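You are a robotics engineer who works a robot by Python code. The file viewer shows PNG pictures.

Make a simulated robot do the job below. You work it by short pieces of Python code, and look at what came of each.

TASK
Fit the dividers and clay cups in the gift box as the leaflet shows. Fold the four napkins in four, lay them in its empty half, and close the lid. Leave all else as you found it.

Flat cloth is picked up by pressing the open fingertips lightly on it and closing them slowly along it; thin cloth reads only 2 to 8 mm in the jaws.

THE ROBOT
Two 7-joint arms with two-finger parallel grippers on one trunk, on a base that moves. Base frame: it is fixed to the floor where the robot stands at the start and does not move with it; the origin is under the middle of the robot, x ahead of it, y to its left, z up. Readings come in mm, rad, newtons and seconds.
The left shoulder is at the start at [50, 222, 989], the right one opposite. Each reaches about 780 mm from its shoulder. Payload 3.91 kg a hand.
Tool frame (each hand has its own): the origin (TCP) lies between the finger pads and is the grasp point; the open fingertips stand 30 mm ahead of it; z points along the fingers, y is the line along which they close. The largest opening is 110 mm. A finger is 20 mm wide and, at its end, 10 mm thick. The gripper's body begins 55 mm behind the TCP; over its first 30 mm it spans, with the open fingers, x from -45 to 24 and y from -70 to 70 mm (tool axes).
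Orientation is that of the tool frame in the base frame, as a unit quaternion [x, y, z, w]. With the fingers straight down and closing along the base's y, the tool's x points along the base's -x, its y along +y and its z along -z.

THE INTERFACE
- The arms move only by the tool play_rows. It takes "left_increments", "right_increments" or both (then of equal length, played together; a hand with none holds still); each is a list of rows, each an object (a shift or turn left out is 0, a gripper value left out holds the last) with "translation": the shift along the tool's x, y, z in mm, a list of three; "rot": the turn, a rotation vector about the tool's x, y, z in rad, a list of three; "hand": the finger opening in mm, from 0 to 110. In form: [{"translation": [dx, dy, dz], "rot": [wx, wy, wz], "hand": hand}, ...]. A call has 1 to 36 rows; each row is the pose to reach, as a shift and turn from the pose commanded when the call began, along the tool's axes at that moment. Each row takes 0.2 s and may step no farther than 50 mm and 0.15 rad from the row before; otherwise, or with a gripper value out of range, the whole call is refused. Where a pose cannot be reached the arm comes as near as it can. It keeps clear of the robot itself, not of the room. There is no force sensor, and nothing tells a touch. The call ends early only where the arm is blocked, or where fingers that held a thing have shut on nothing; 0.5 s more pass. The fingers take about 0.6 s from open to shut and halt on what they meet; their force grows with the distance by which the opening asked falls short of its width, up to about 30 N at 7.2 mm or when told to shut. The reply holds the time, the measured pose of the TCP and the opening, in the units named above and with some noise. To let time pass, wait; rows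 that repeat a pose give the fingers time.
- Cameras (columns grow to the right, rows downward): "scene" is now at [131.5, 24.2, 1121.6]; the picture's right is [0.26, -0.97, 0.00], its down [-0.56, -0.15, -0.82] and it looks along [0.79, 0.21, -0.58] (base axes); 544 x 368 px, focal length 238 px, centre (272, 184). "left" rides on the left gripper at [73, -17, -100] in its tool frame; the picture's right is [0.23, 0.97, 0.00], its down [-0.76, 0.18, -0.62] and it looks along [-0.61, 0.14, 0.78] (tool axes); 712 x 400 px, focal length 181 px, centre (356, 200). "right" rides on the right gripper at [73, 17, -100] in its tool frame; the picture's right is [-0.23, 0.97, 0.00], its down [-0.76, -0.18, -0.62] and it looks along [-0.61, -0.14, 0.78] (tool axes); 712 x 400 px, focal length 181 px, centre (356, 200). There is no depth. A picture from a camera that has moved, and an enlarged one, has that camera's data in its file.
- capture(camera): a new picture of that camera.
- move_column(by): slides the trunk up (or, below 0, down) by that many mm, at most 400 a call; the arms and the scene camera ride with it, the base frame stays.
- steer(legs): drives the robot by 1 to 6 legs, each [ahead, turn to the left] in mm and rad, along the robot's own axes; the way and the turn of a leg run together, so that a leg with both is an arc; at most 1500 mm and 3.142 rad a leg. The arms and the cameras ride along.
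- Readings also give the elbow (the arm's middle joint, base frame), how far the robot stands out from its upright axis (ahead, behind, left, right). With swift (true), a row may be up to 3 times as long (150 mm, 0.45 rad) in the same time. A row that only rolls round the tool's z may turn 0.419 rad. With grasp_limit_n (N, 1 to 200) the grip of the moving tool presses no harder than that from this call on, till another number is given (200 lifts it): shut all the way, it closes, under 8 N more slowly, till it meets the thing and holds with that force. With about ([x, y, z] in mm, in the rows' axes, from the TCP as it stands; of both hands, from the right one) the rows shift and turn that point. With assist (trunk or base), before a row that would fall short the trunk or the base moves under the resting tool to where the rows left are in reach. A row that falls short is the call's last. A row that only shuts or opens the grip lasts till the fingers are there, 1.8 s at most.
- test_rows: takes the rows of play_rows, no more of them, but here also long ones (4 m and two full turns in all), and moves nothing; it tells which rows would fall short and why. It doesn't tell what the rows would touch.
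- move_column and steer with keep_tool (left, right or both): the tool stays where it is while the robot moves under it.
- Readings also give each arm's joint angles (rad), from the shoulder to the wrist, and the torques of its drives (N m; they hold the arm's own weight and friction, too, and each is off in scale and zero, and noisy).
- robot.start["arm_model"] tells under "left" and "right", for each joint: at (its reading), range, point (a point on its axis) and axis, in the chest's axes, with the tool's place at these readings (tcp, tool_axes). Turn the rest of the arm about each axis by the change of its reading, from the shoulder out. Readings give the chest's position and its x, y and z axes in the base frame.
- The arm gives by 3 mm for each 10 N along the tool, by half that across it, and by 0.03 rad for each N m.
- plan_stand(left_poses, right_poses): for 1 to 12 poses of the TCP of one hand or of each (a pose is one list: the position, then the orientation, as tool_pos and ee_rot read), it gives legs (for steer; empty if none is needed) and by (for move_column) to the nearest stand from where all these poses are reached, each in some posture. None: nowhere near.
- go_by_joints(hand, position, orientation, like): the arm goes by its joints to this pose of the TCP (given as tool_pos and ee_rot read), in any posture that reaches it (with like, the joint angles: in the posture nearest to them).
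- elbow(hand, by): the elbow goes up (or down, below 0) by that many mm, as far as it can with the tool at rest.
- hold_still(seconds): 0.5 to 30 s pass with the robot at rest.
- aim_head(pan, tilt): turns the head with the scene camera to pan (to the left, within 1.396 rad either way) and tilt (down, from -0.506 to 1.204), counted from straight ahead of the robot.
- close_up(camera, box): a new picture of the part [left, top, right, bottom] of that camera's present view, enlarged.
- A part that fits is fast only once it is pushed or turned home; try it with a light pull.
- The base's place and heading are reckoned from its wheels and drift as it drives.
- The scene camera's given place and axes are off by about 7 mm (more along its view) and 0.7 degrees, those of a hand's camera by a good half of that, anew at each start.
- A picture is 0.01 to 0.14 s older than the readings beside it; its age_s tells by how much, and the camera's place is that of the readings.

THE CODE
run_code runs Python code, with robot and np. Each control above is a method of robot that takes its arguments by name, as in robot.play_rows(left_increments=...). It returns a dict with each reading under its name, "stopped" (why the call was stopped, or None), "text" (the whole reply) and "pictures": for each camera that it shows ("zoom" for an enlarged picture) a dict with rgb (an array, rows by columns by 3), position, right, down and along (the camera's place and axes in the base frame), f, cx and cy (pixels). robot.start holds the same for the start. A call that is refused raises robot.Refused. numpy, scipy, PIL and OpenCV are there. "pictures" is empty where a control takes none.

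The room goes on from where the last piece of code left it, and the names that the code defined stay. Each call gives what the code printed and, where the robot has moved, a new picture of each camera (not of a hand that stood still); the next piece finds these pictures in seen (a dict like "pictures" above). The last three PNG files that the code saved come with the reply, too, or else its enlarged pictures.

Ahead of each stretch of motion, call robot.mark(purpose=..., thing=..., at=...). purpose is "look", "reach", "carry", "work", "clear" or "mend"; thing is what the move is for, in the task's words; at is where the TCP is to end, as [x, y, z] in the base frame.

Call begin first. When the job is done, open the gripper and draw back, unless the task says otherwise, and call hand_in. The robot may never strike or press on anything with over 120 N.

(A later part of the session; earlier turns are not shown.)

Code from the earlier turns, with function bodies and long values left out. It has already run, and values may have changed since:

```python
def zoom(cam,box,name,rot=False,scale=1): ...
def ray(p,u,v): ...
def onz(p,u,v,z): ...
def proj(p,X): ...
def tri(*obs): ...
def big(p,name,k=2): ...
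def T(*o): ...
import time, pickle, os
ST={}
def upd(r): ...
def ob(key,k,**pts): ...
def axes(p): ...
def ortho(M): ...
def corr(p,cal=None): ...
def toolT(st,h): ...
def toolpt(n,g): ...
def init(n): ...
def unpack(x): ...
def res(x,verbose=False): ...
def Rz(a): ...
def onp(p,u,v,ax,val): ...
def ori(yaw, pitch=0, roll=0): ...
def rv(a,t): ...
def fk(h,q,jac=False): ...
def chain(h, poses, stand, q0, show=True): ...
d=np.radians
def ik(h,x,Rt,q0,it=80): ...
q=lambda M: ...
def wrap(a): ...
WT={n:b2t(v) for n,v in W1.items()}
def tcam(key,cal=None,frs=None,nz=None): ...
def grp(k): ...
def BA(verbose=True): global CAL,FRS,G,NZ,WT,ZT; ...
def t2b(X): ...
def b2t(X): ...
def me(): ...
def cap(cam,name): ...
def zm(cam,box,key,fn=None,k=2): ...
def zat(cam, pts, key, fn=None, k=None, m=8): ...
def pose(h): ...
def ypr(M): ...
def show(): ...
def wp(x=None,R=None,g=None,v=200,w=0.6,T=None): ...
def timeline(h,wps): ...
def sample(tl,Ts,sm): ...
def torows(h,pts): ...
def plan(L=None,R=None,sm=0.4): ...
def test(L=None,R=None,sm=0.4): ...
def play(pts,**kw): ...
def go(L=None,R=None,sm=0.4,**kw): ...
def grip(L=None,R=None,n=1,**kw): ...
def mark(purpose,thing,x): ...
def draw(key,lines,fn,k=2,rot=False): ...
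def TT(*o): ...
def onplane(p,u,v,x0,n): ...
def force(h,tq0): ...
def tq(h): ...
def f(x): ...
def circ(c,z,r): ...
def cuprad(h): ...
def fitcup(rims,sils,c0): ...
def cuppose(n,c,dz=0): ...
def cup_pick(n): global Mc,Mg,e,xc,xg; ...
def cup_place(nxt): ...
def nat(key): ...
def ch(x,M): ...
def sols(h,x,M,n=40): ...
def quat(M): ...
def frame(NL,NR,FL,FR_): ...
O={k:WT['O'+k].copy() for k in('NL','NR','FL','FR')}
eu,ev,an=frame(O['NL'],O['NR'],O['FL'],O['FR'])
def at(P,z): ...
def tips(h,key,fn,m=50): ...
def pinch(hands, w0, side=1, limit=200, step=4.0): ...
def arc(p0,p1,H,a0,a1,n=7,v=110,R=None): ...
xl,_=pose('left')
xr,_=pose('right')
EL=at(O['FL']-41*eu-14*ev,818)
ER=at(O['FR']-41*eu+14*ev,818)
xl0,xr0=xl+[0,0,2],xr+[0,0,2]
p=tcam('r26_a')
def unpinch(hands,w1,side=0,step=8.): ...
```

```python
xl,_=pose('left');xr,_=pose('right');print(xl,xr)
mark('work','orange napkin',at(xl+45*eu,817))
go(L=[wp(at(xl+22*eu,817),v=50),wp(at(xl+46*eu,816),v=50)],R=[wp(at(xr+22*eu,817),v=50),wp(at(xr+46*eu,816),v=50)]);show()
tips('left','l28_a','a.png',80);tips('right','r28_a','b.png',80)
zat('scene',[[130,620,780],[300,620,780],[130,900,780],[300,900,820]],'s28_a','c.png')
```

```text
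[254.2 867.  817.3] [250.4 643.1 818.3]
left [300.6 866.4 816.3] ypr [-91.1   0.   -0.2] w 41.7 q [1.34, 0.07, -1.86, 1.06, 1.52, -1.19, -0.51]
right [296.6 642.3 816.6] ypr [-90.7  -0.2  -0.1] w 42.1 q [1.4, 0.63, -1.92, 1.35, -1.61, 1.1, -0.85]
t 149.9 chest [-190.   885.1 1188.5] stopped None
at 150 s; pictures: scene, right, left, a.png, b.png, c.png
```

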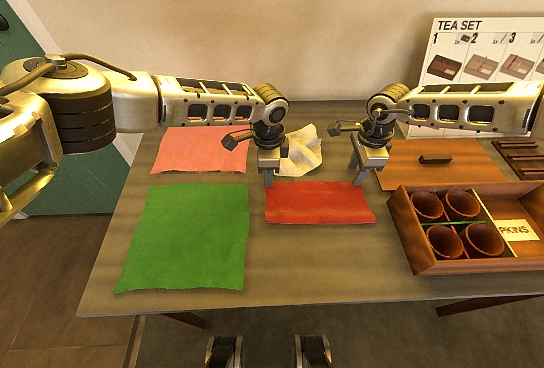

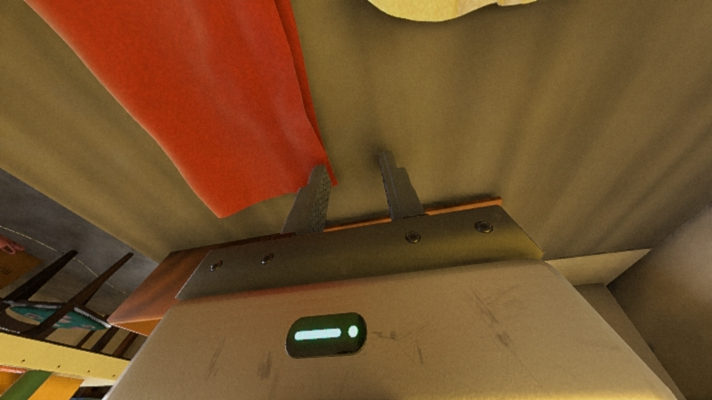

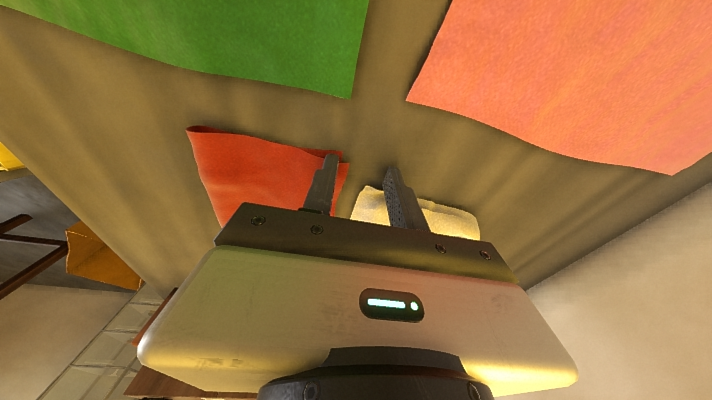

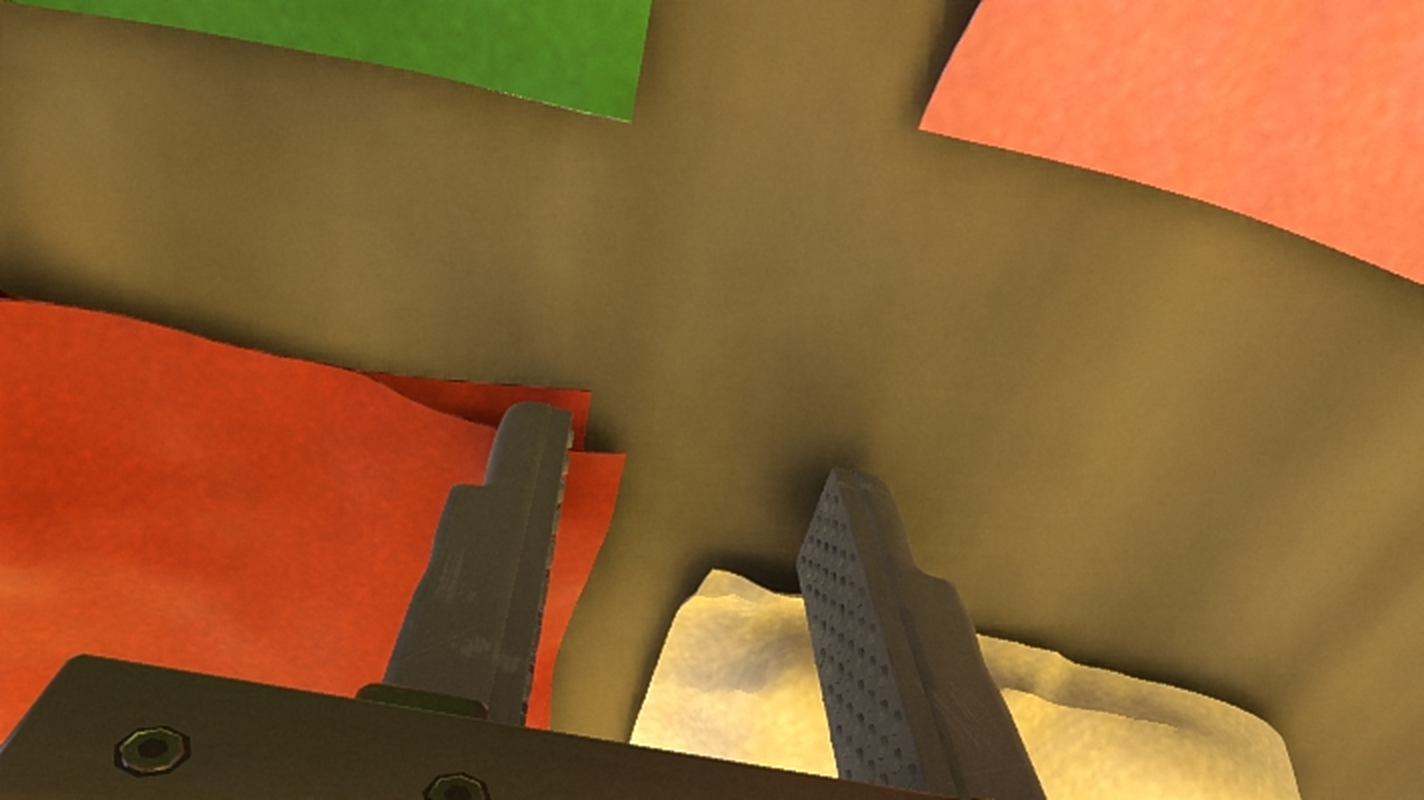

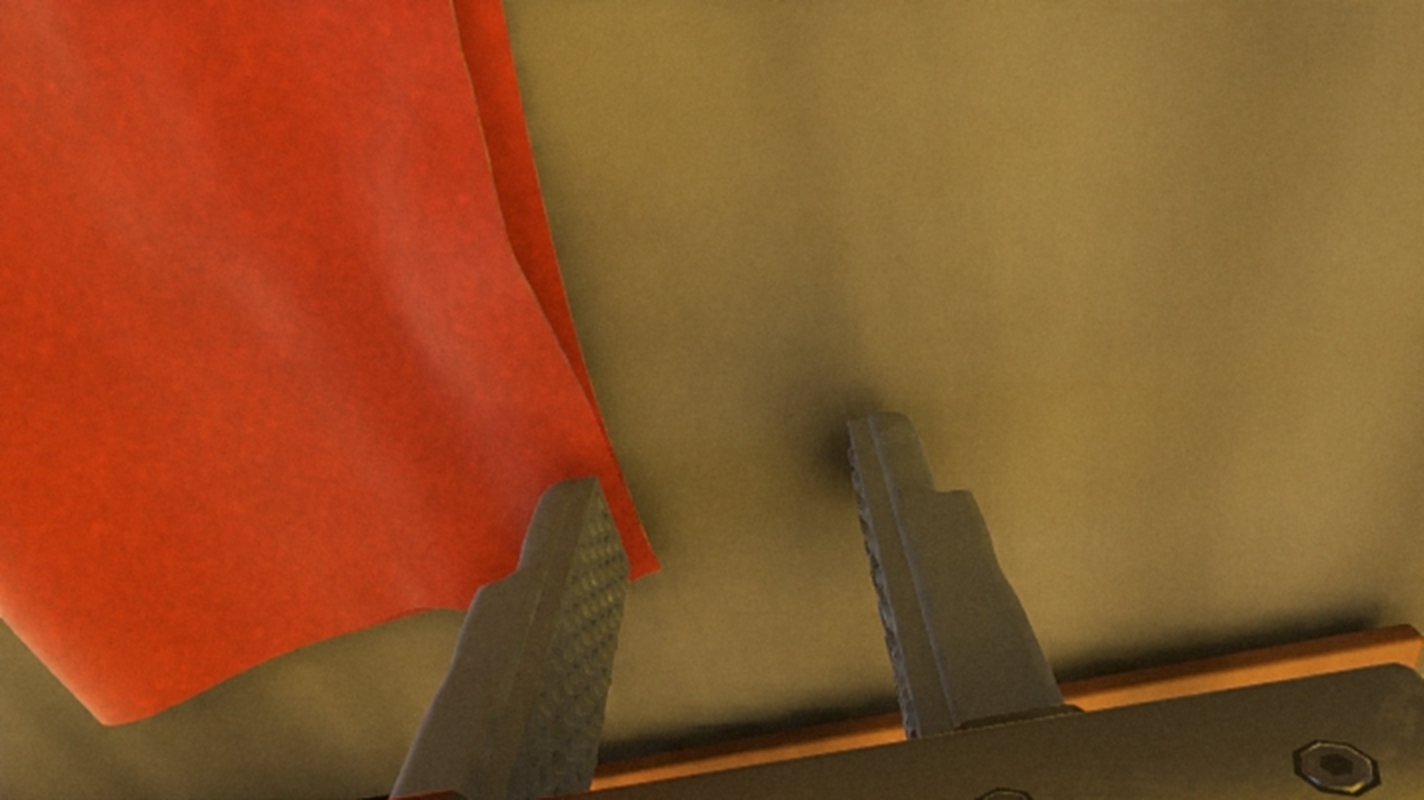

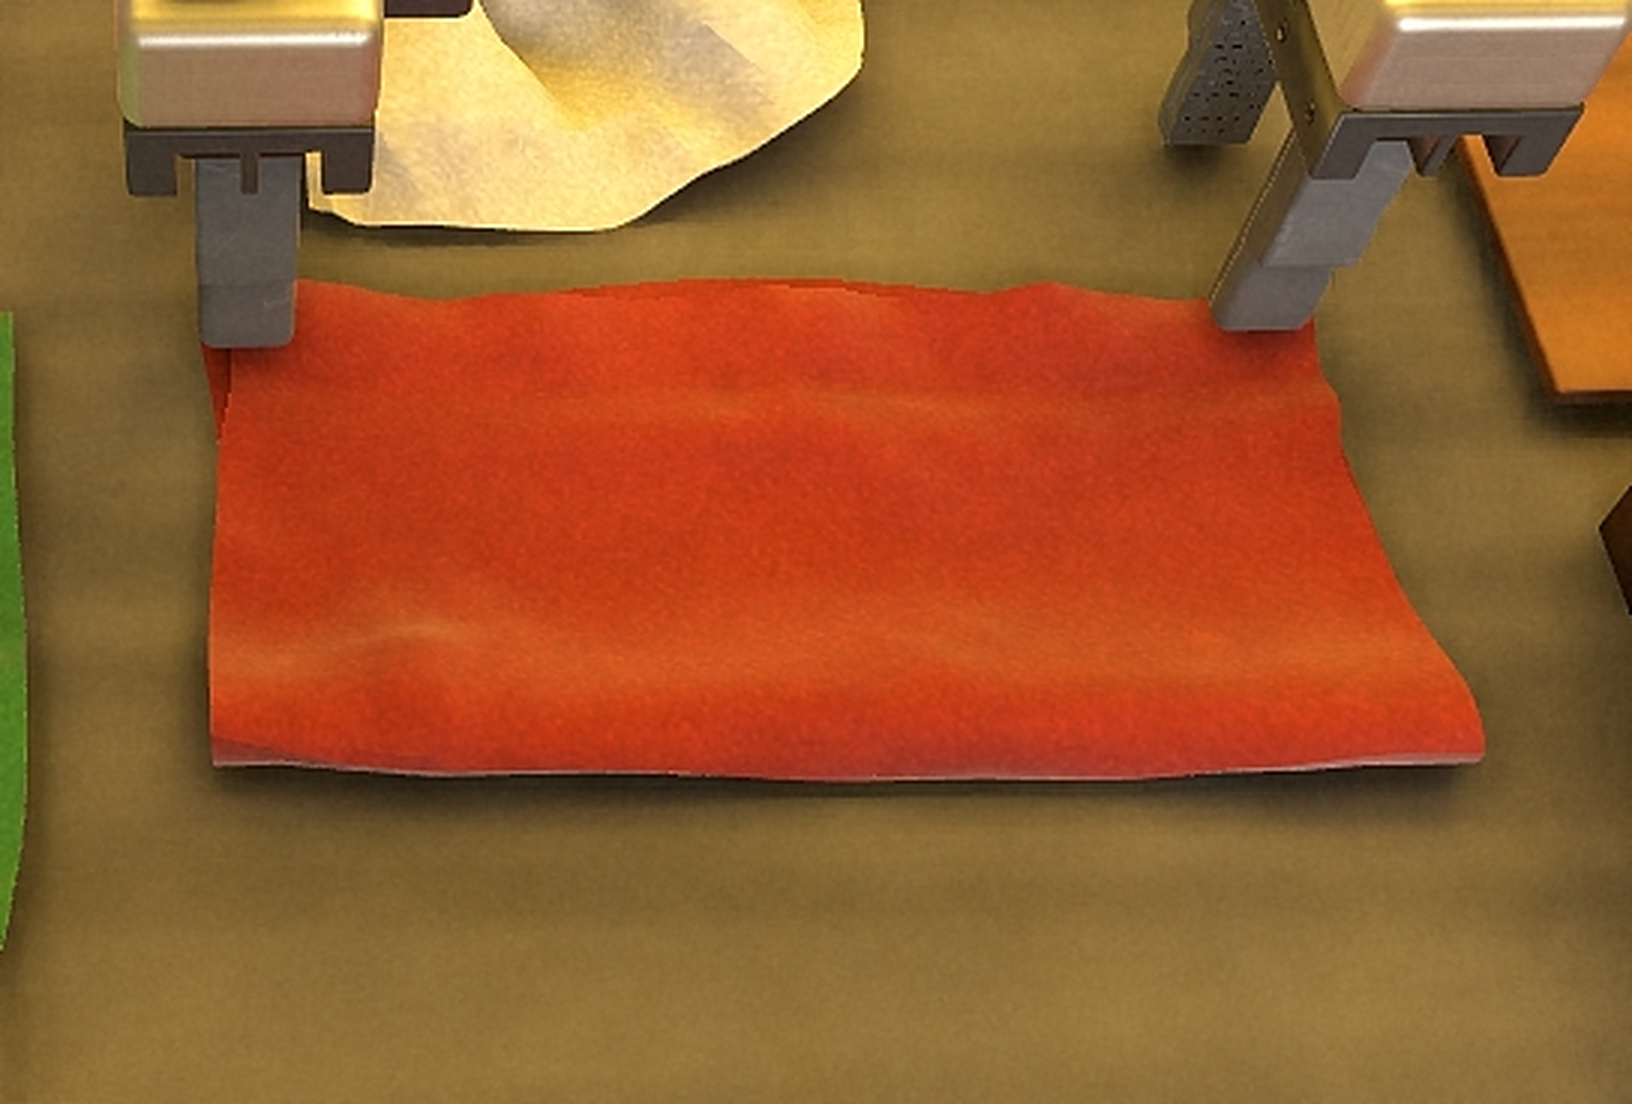

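```python
p=tcam('s28_a');c4=[onz(p,u/3,v/3,z) for u,v,z in[(212,762,787),(1482,760,787)]];print(c4)
fl=onz(tcam('l28_a'),608/2,425/2,783.5);fr=onz(tcam('r28_a'),660/2,571/2,783.5);print(fl,fr)
mid=(c4[0]+c4[1]+fl+fr)/4;eu,ev,an=frame(c4[0],c4[1],fl,fr);print(mid,np.degrees(an))
Gn={k:WT['G'+k].copy() for k in('NL','NR','FL','FR')}
R2=ori(d(-180)+an);xl,_=pose('left');xr,_=pose('right')
gl=at(Gn['NL']+[27,-14,0],900)
mark('reach','orange napkin',at(mid,813))
go(L=[wp(xl+[4,0,45],v=120),wp([200,1080,910],g=32),wp(gl)],R=[wp(xr+[4,0,45],v=120),wp(at(mid+[6,-10,0],865),R2,48),wp(at(mid,835),v=80)]);show()
tips('right','r29_a','a.png',110)
zat('scene',[[130,620,780],[300,620,780],[130,900,780],[300,900,820]],'s29_a','c.png')
```

```text
[array([168.3, 878.3, 787. ]), array([158.4, 625.3, 787. ])]
[286.5 874.3 783.5] [277.8 629.6 783.5]
[222.7 751.9 785.2] -2.134443584601212
right off by [-0.  -0.  -1.5] 0.3 deg
left [  59.5 1159.6  899.9] ypr [-91.1   0.2   0. ] w 32.0 q [1.59, 1.49, -2.09, 2.51, 1.16, -1.28, -0.47]
right [222.7 751.9 833.5] ypr [177.9  -0.1   0.2] w 48.0 q [1.42, 0.52, -1.94, 1.7, -1.77, 1.16, 1.23]
t 154.8 chest [-190.   885.1 1188.9] stopped None
at 155 s; pictures: scene, right, left, a.png, c.png
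```

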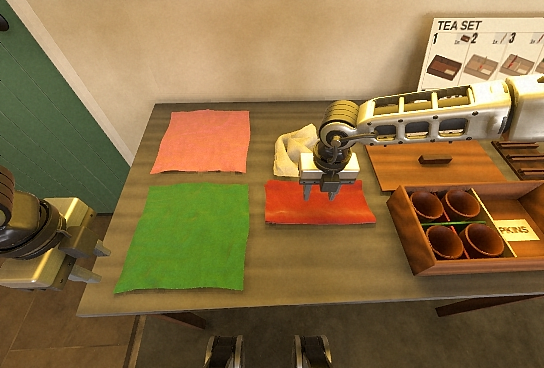

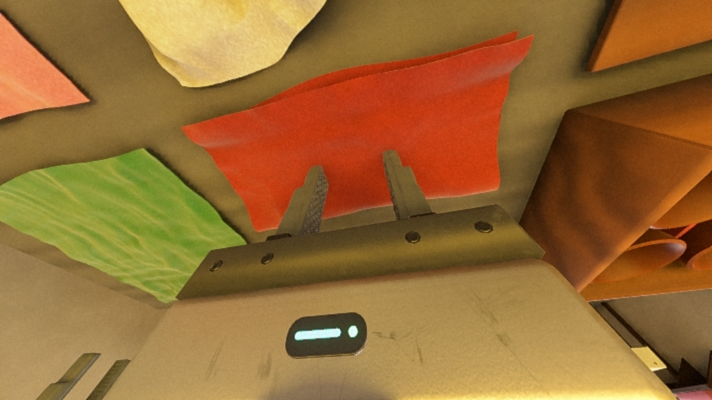

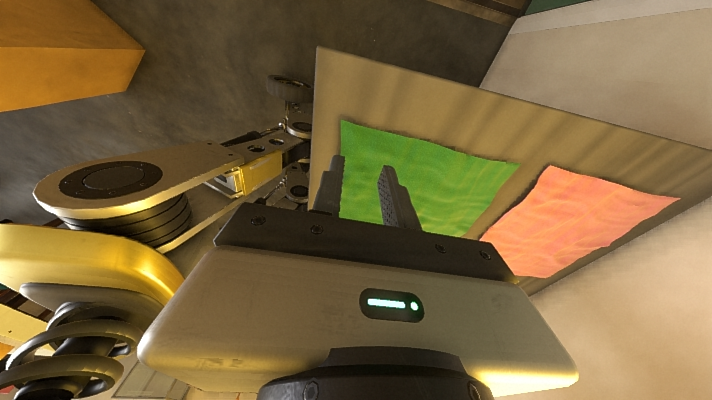

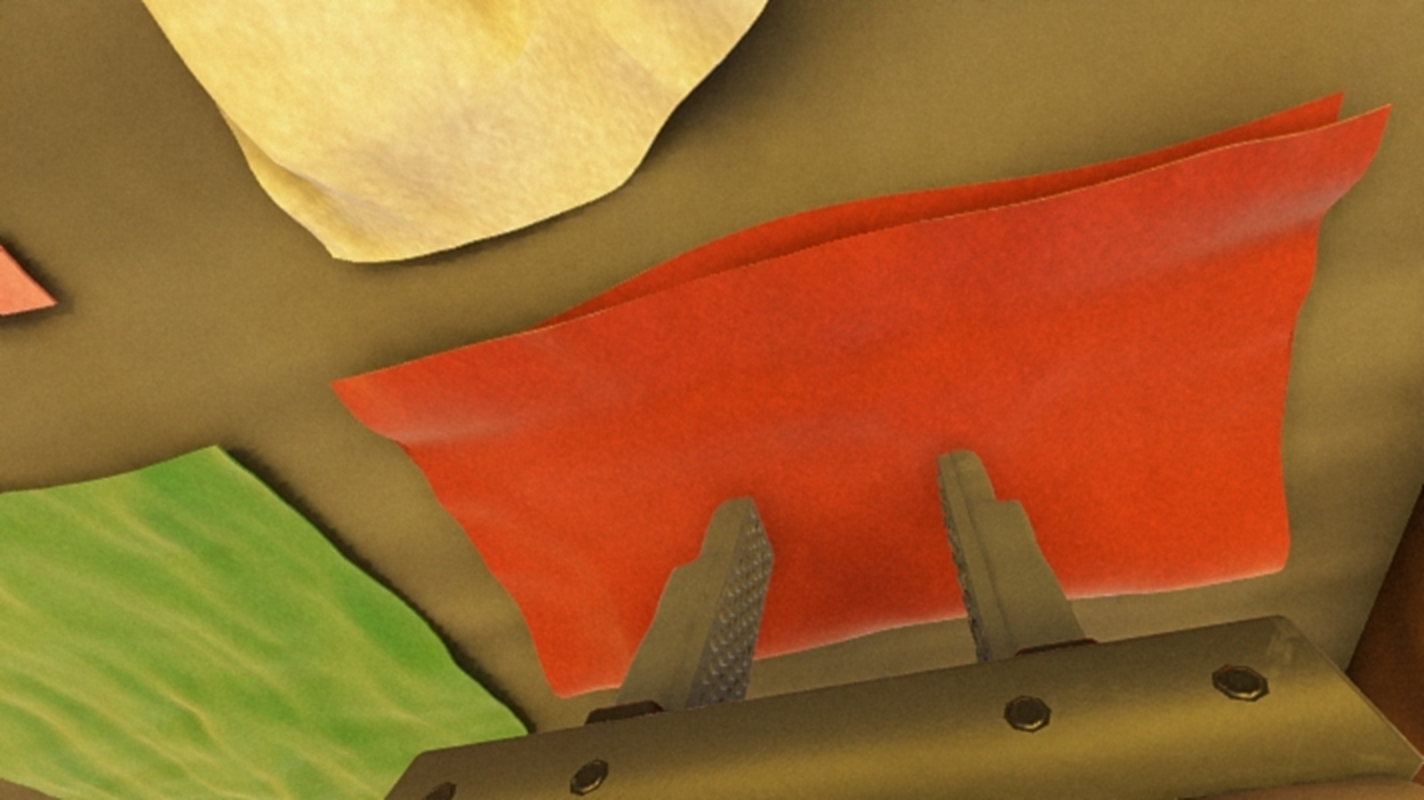

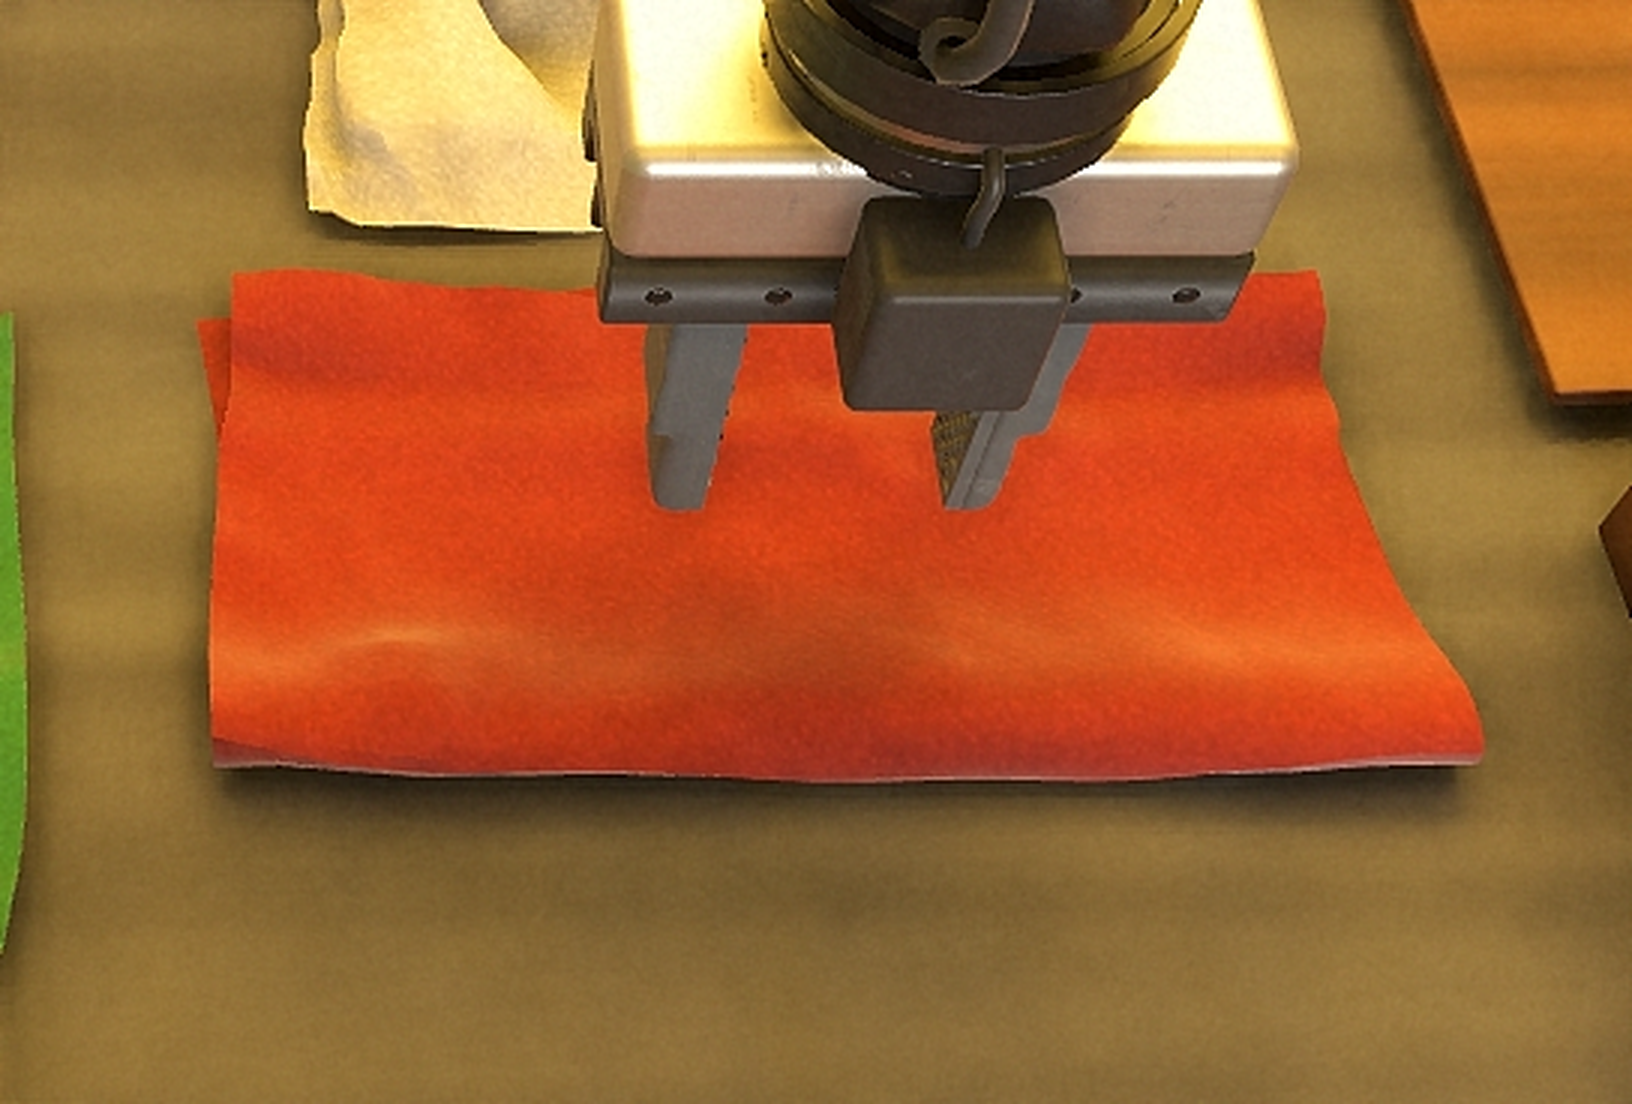

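```python
mid=np.array([222.7,753.,0]);tR=tq('right')
mark('work','orange napkin',at(mid,813))
go(R=[wp(at(mid,818),R2,v=50),wp(at(mid,809.8),v=20)]);show();print(force('right',tR))
pinch(['right'],48,side=0,step=5)
tips('right','r30_a','a.png',110)
zat('scene',[[130,620,780],[300,620,780],[130,900,780],[300,900,820]],'s30_a','c.png')
```

```text
right off by [0.2 0.2 1.9] 0.3 deg
left [  59.2 1159.5  900.2] ypr [-91.1   0.2   0. ] w 32.0 q [1.59, 1.49, -2.09, 2.51, 1.16, -1.28, -0.47]
right [222.9 753.2 811.7] ypr [177.9  -0.1  -0.2] w 48.0 q [1.38, 0.51, -1.95, 1.65, -1.8, 1.12, 1.22]
t 156.2 chest [-190.4  885.1 1189. ] stopped None
[ 1.   1.6 -6.8]
width 32.0 8.6 None
at 160 s; pictures: scene, right, a.png, c.png
```

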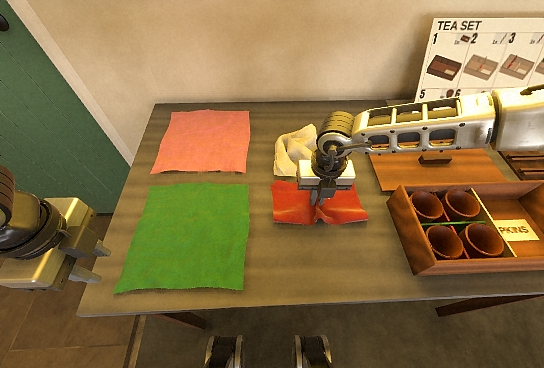

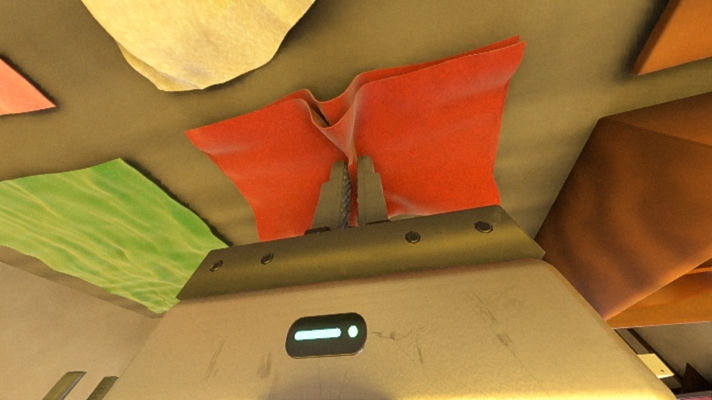

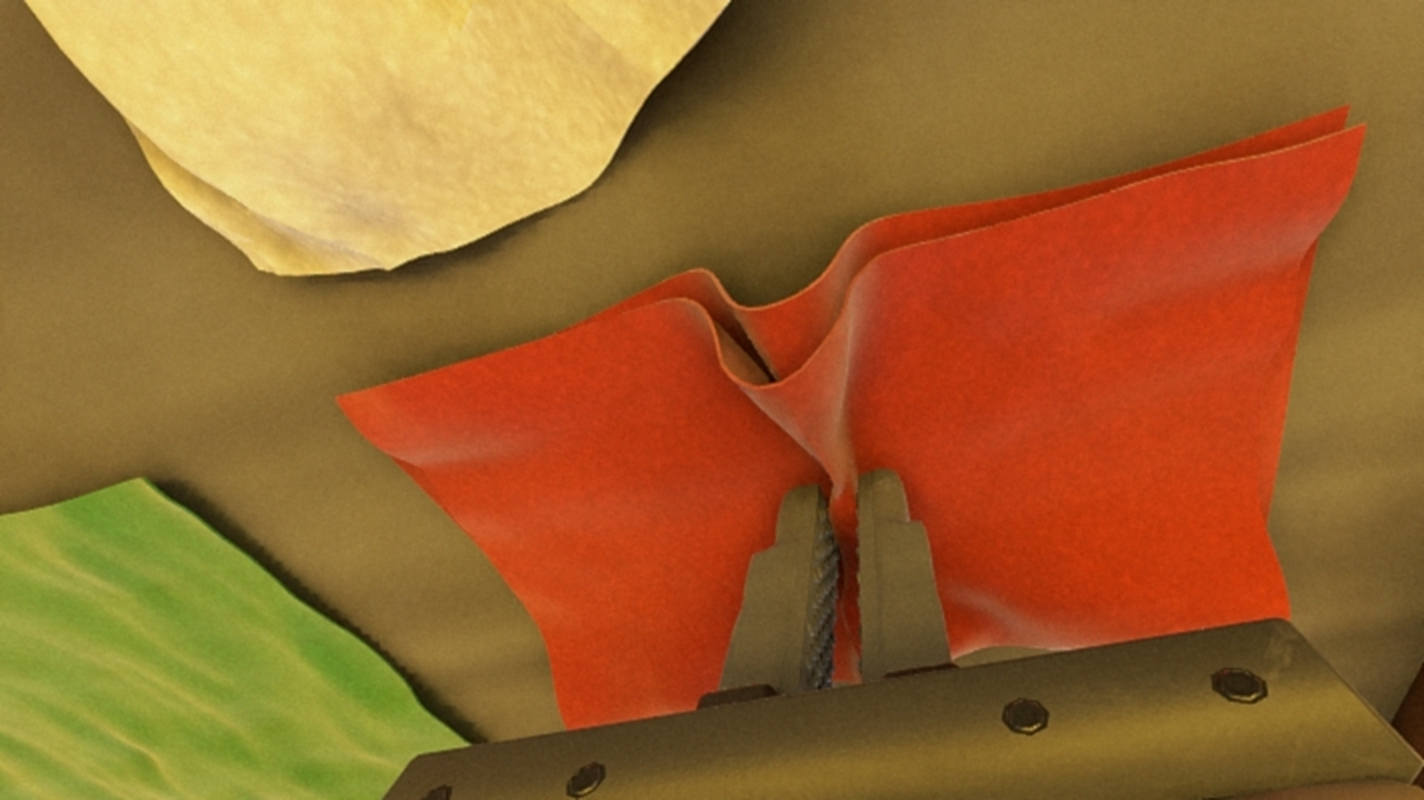

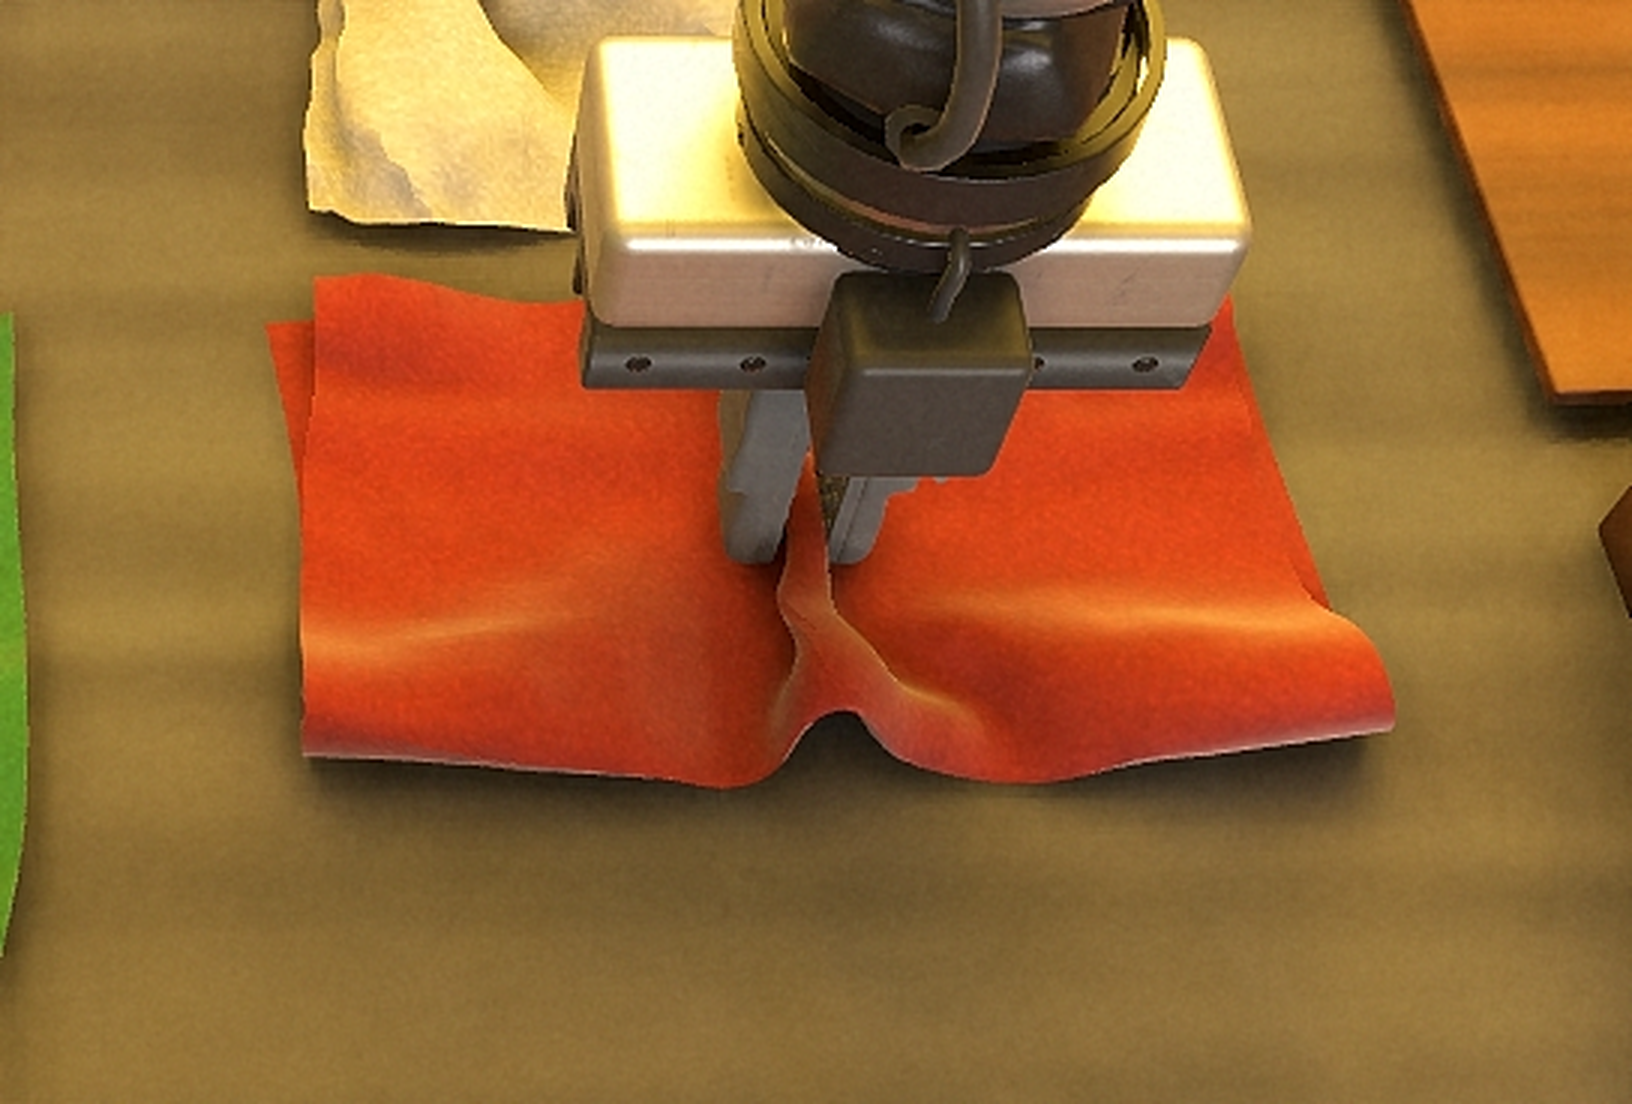

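```python
mark('work','orange napkin',at(mid,945))
go(R=[wp(at(mid,850),v=50),wp(at(mid,948),v=80)]);show()
zat('right',[[150,680,780],[300,680,780],[150,830,780],[300,830,780],[290,753,940],[150,753,940]],'r31_a','a.png')
zat('scene',[[130,660,780],[300,660,780],[130,850,780],[300,850,950],[220,660,950]],'s31_a','b.png')
zat('left',[[130,660,780],[300,660,780],[130,850,780],[300,750,950],[150,750,950]],'l31_a','c.png')
```

```text
right off by [-1.2 -0.2 -1.2] 0.0 deg
left [  59.3 1159.4  900.1] ypr [-91.1   0.2   0. ] w 32.0 q [1.59, 1.49, -2.09, 2.51, 1.16, -1.28, -0.47]
right [221.5 752.8 946.8] ypr [177.9   0.1  -0.3] w 8.6 q [1.63, 0.6, -1.82, 1.84, -1.58, 1.35, 1.23]
t 163.0 chest [-190.1  885.  1189.5] stopped None
at 164 s; pictures: scene, right, a.png, b.png, c.png
```

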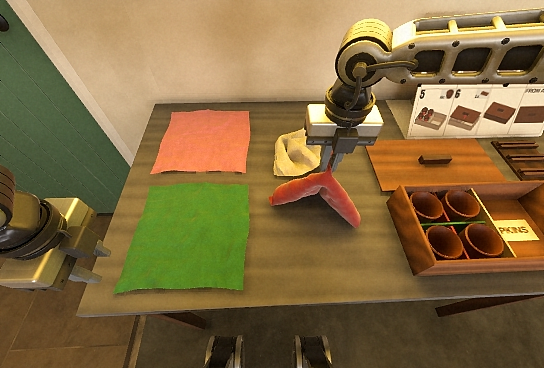

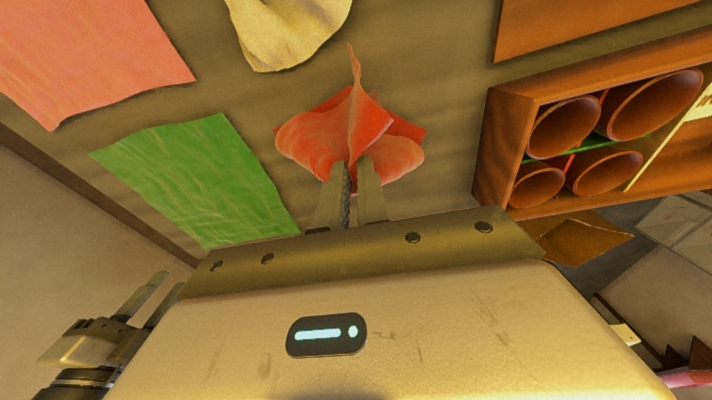

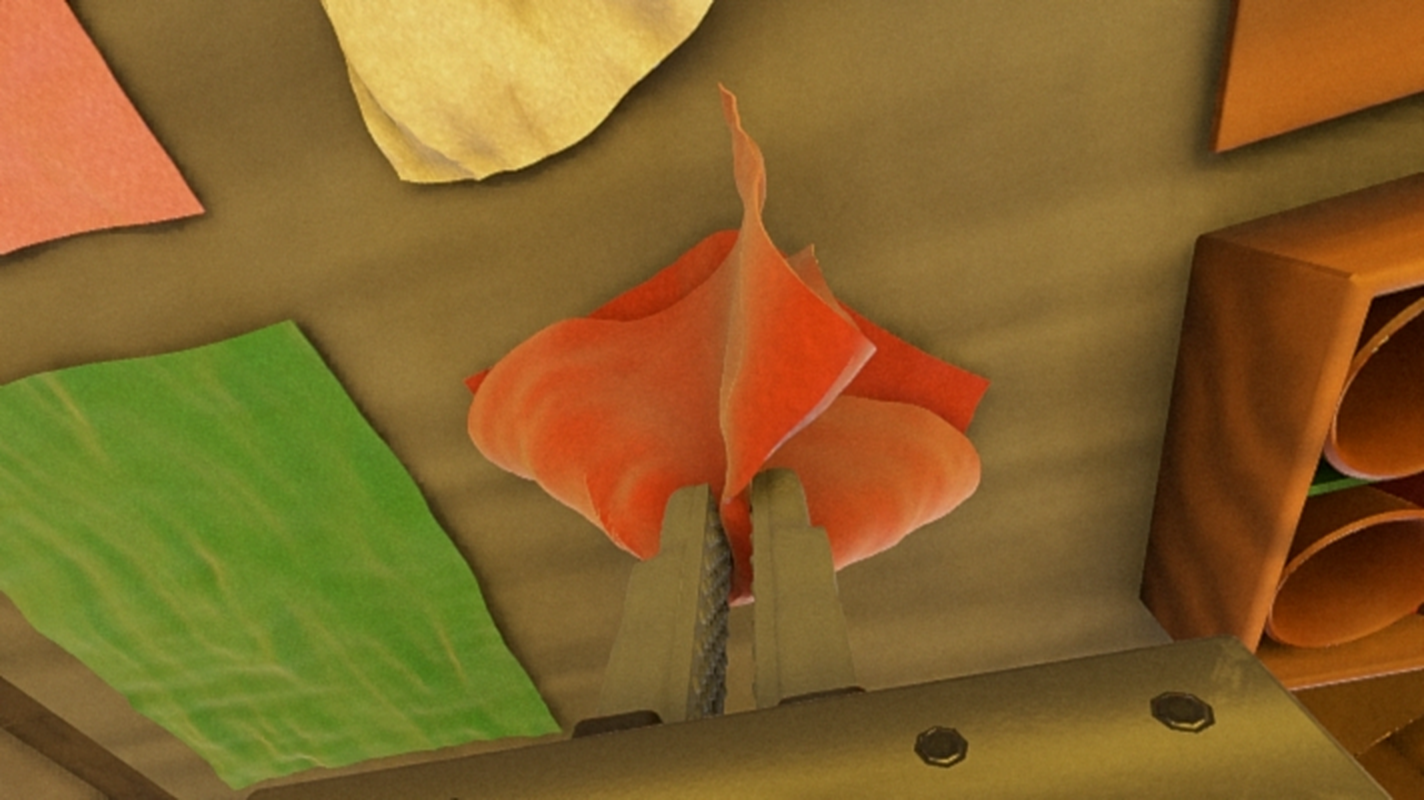

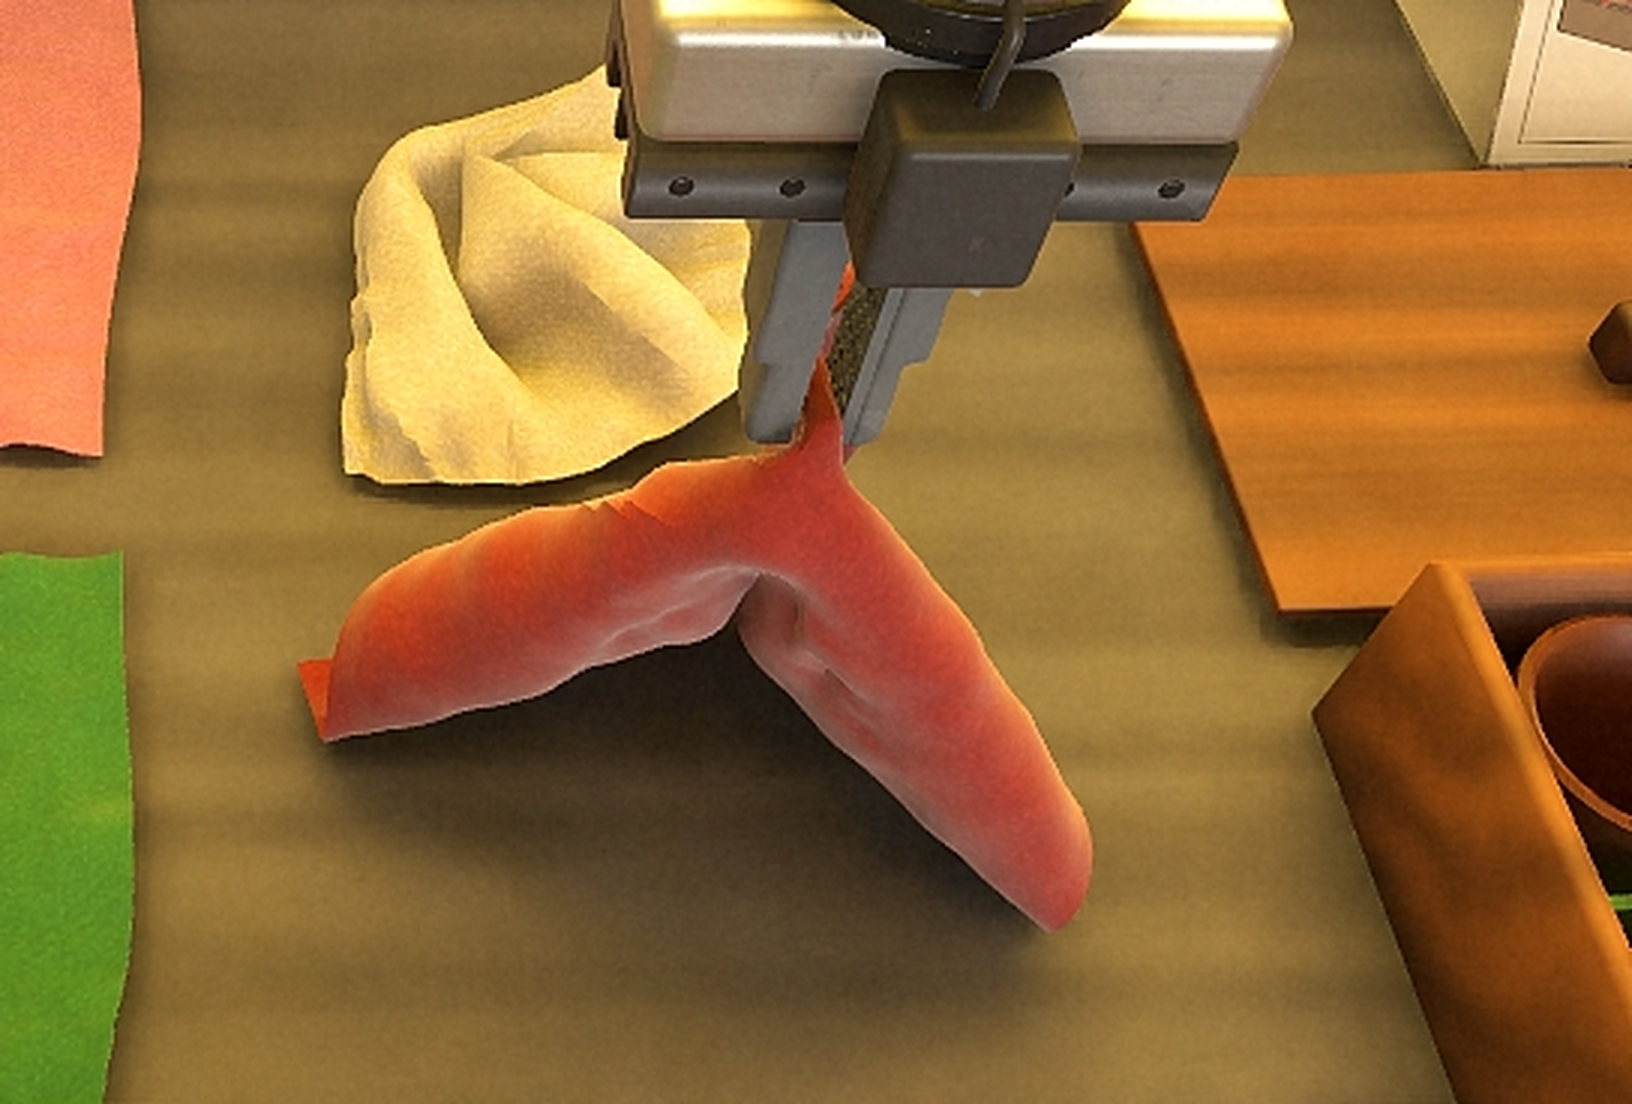

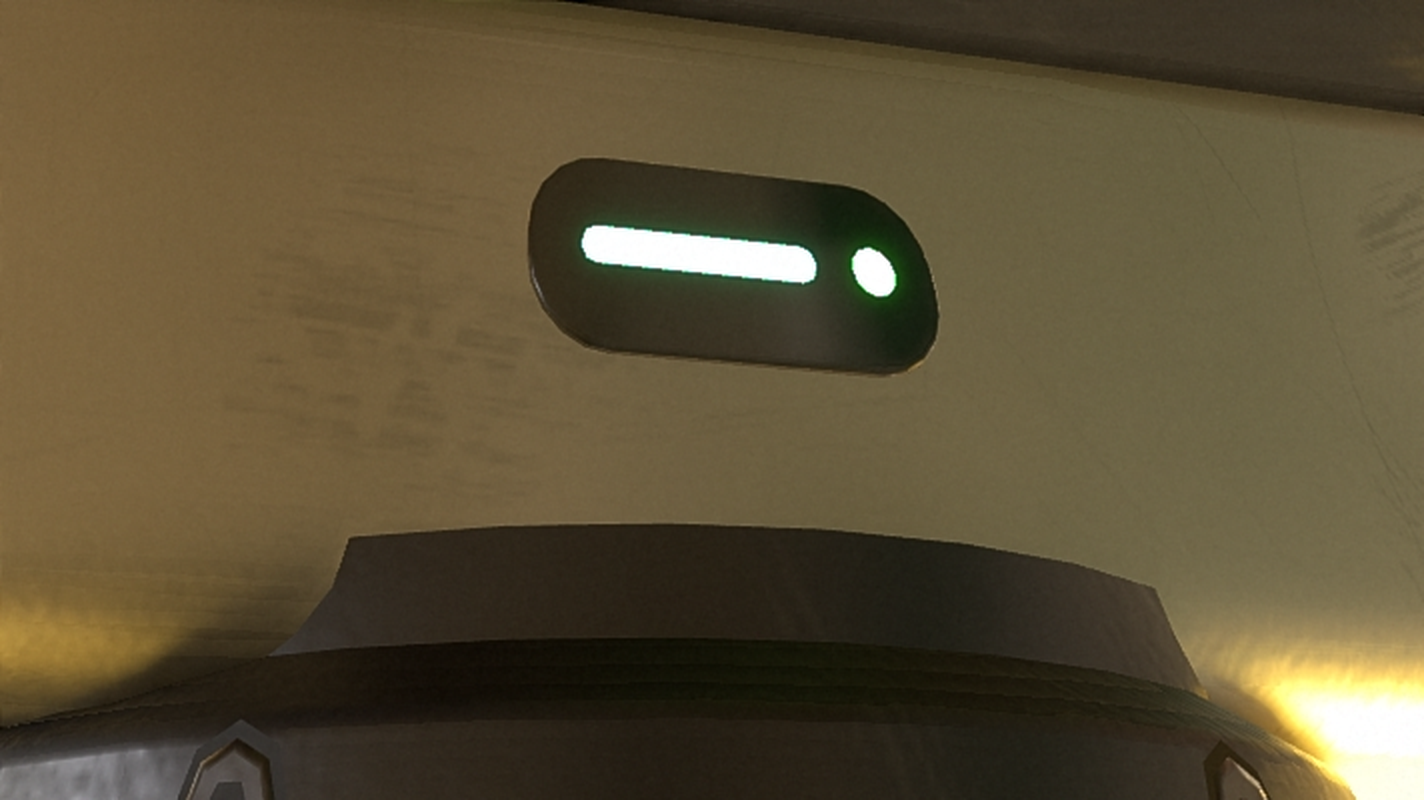

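```python
for a,b in[((299,661),(465,382)),((328,741),(470,430)),((328,741),(465,382)),((1055,932),(990,383)),((1055,932),(980,470)),((1090,860),(980,460)),((975,295),(876,348)),((760,575),(742,600))]:
    print(a,b,TT(('s31_a',3,*a),('r31_a',2,*b)))
import shutil,importlib
print(shutil.which('gcc'),shutil.which('cc'),os.cpu_count(),[m for m in('numba','mujoco','torch','matplotlib') if importlib.util.find_spec(m)])
zm('right',[265,35,435,200],'r31_b','a.png')
```

```text
(299, 661) (465, 382) (array([240.3, 869.2, 785.4]), array([0.8, 0.8]))
(328, 741) (470, 430) (array([218.1, 868.7, 788.4]), array([9.2, 9.2]))
(328, 741) (465, 382) (array([231.6, 869.2, 767.4]), array([11.1, 11.1]))
(1055, 932) (990, 383) (array([167. , 651. , 742.3]), array([3.8, 3.8]))
(1055, 932) (980, 470) (array([147.2, 669.4, 787.2]), array([4.2, 4.2]))
(1090, 860) (980, 460) (array([159.4, 668.1, 804.1]), array([1.2, 1.2]))
(975, 295) (876, 348) (array([250.1, 713.8, 922.4]), array([5.1, 5.1]))
(760, 575) (742, 600) (array([185.6, 765.3, 901.2]), array([1.3, 1.3]))
None None 2 ['mujoco']
at 164 s; pictures: a.png
```

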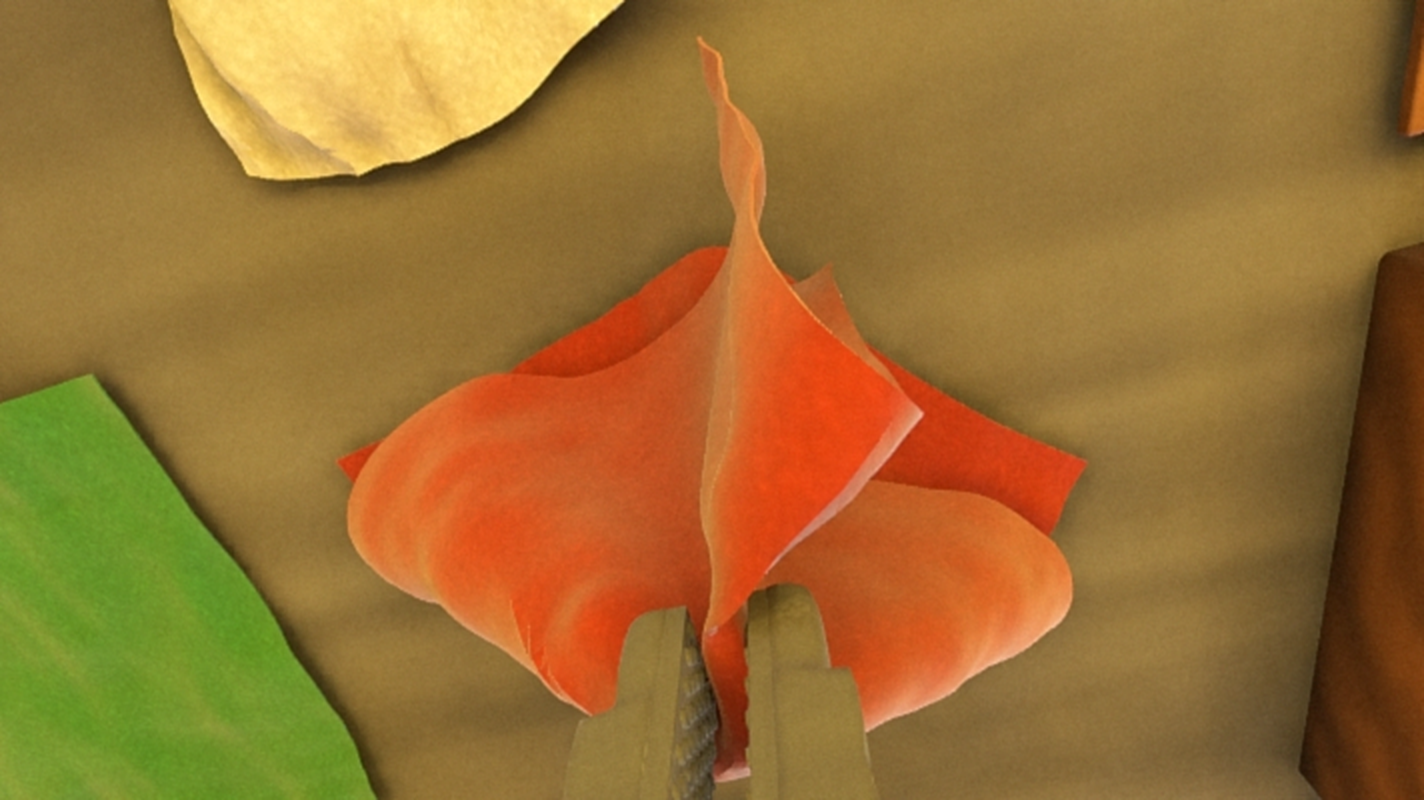

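```python
mark('mend','orange napkin',[95,757,830])
go(R=[wp([165,755,915],v=70),wp([115,757,870],v=70),wp([92,758,828],v=60)]);show()
grip(R=40)
go(R=[wp([92,758,890],v=100),wp([190,660,900],ori(d(-90)),32)],L=[wp([80,1130,900]),wp([235,890,900],ori(d(-90)))]);show()
zat('scene',[[20,620,780],[300,620,780],[20,900,780],[300,900,820]],'s32_a','c.png')
zat('left',[[40,900,780],[300,900,780],[300,800,780],[40,800,780]],'l32_a','a.png')
zat('right',[[40,620,780],[300,620,780],[300,750,780],[40,750,780]],'r32_a','b.png')
```

```text
right off by [ 1.3 -0.6 -1.3] 0.1 deg
left [  59.3 1159.4  900.1] ypr [-91.1   0.2   0. ] w 32.0 q [1.6, 1.49, -2.09, 2.51, 1.17, -1.29, -0.47]
right [ 93.3 757.4 826.7] ypr [177.9   0.3  -0.3] w 8.6 q [1.38, 0.62, -2.03, 2.16, -2.05, 1.2, 1.66]
t 167.0 chest [-190.   885.1 1187.2] stopped None
width 32.0 40.6 None
left off by [ 1.   0.5 -1.7] 0.3 deg
left [236.  890.5 898.3] ypr [-90.   -0.2  -0.3] w 32.0 q [1.53, 0.28, -1.84, 1.6, 1.53, -1.29, -0.2]
right [189.9 660.2 900.9] ypr [-89.8   0.1  -0.1] w 31.6 q [1.7, 0.87, -2.07, 1.99, -1.66, 1.18, -0.5]
t 176.5 chest [-190.   885.1 1186.4] stopped None
at 176 s; pictures: scene, right, left, c.png, a.png, b.png
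```

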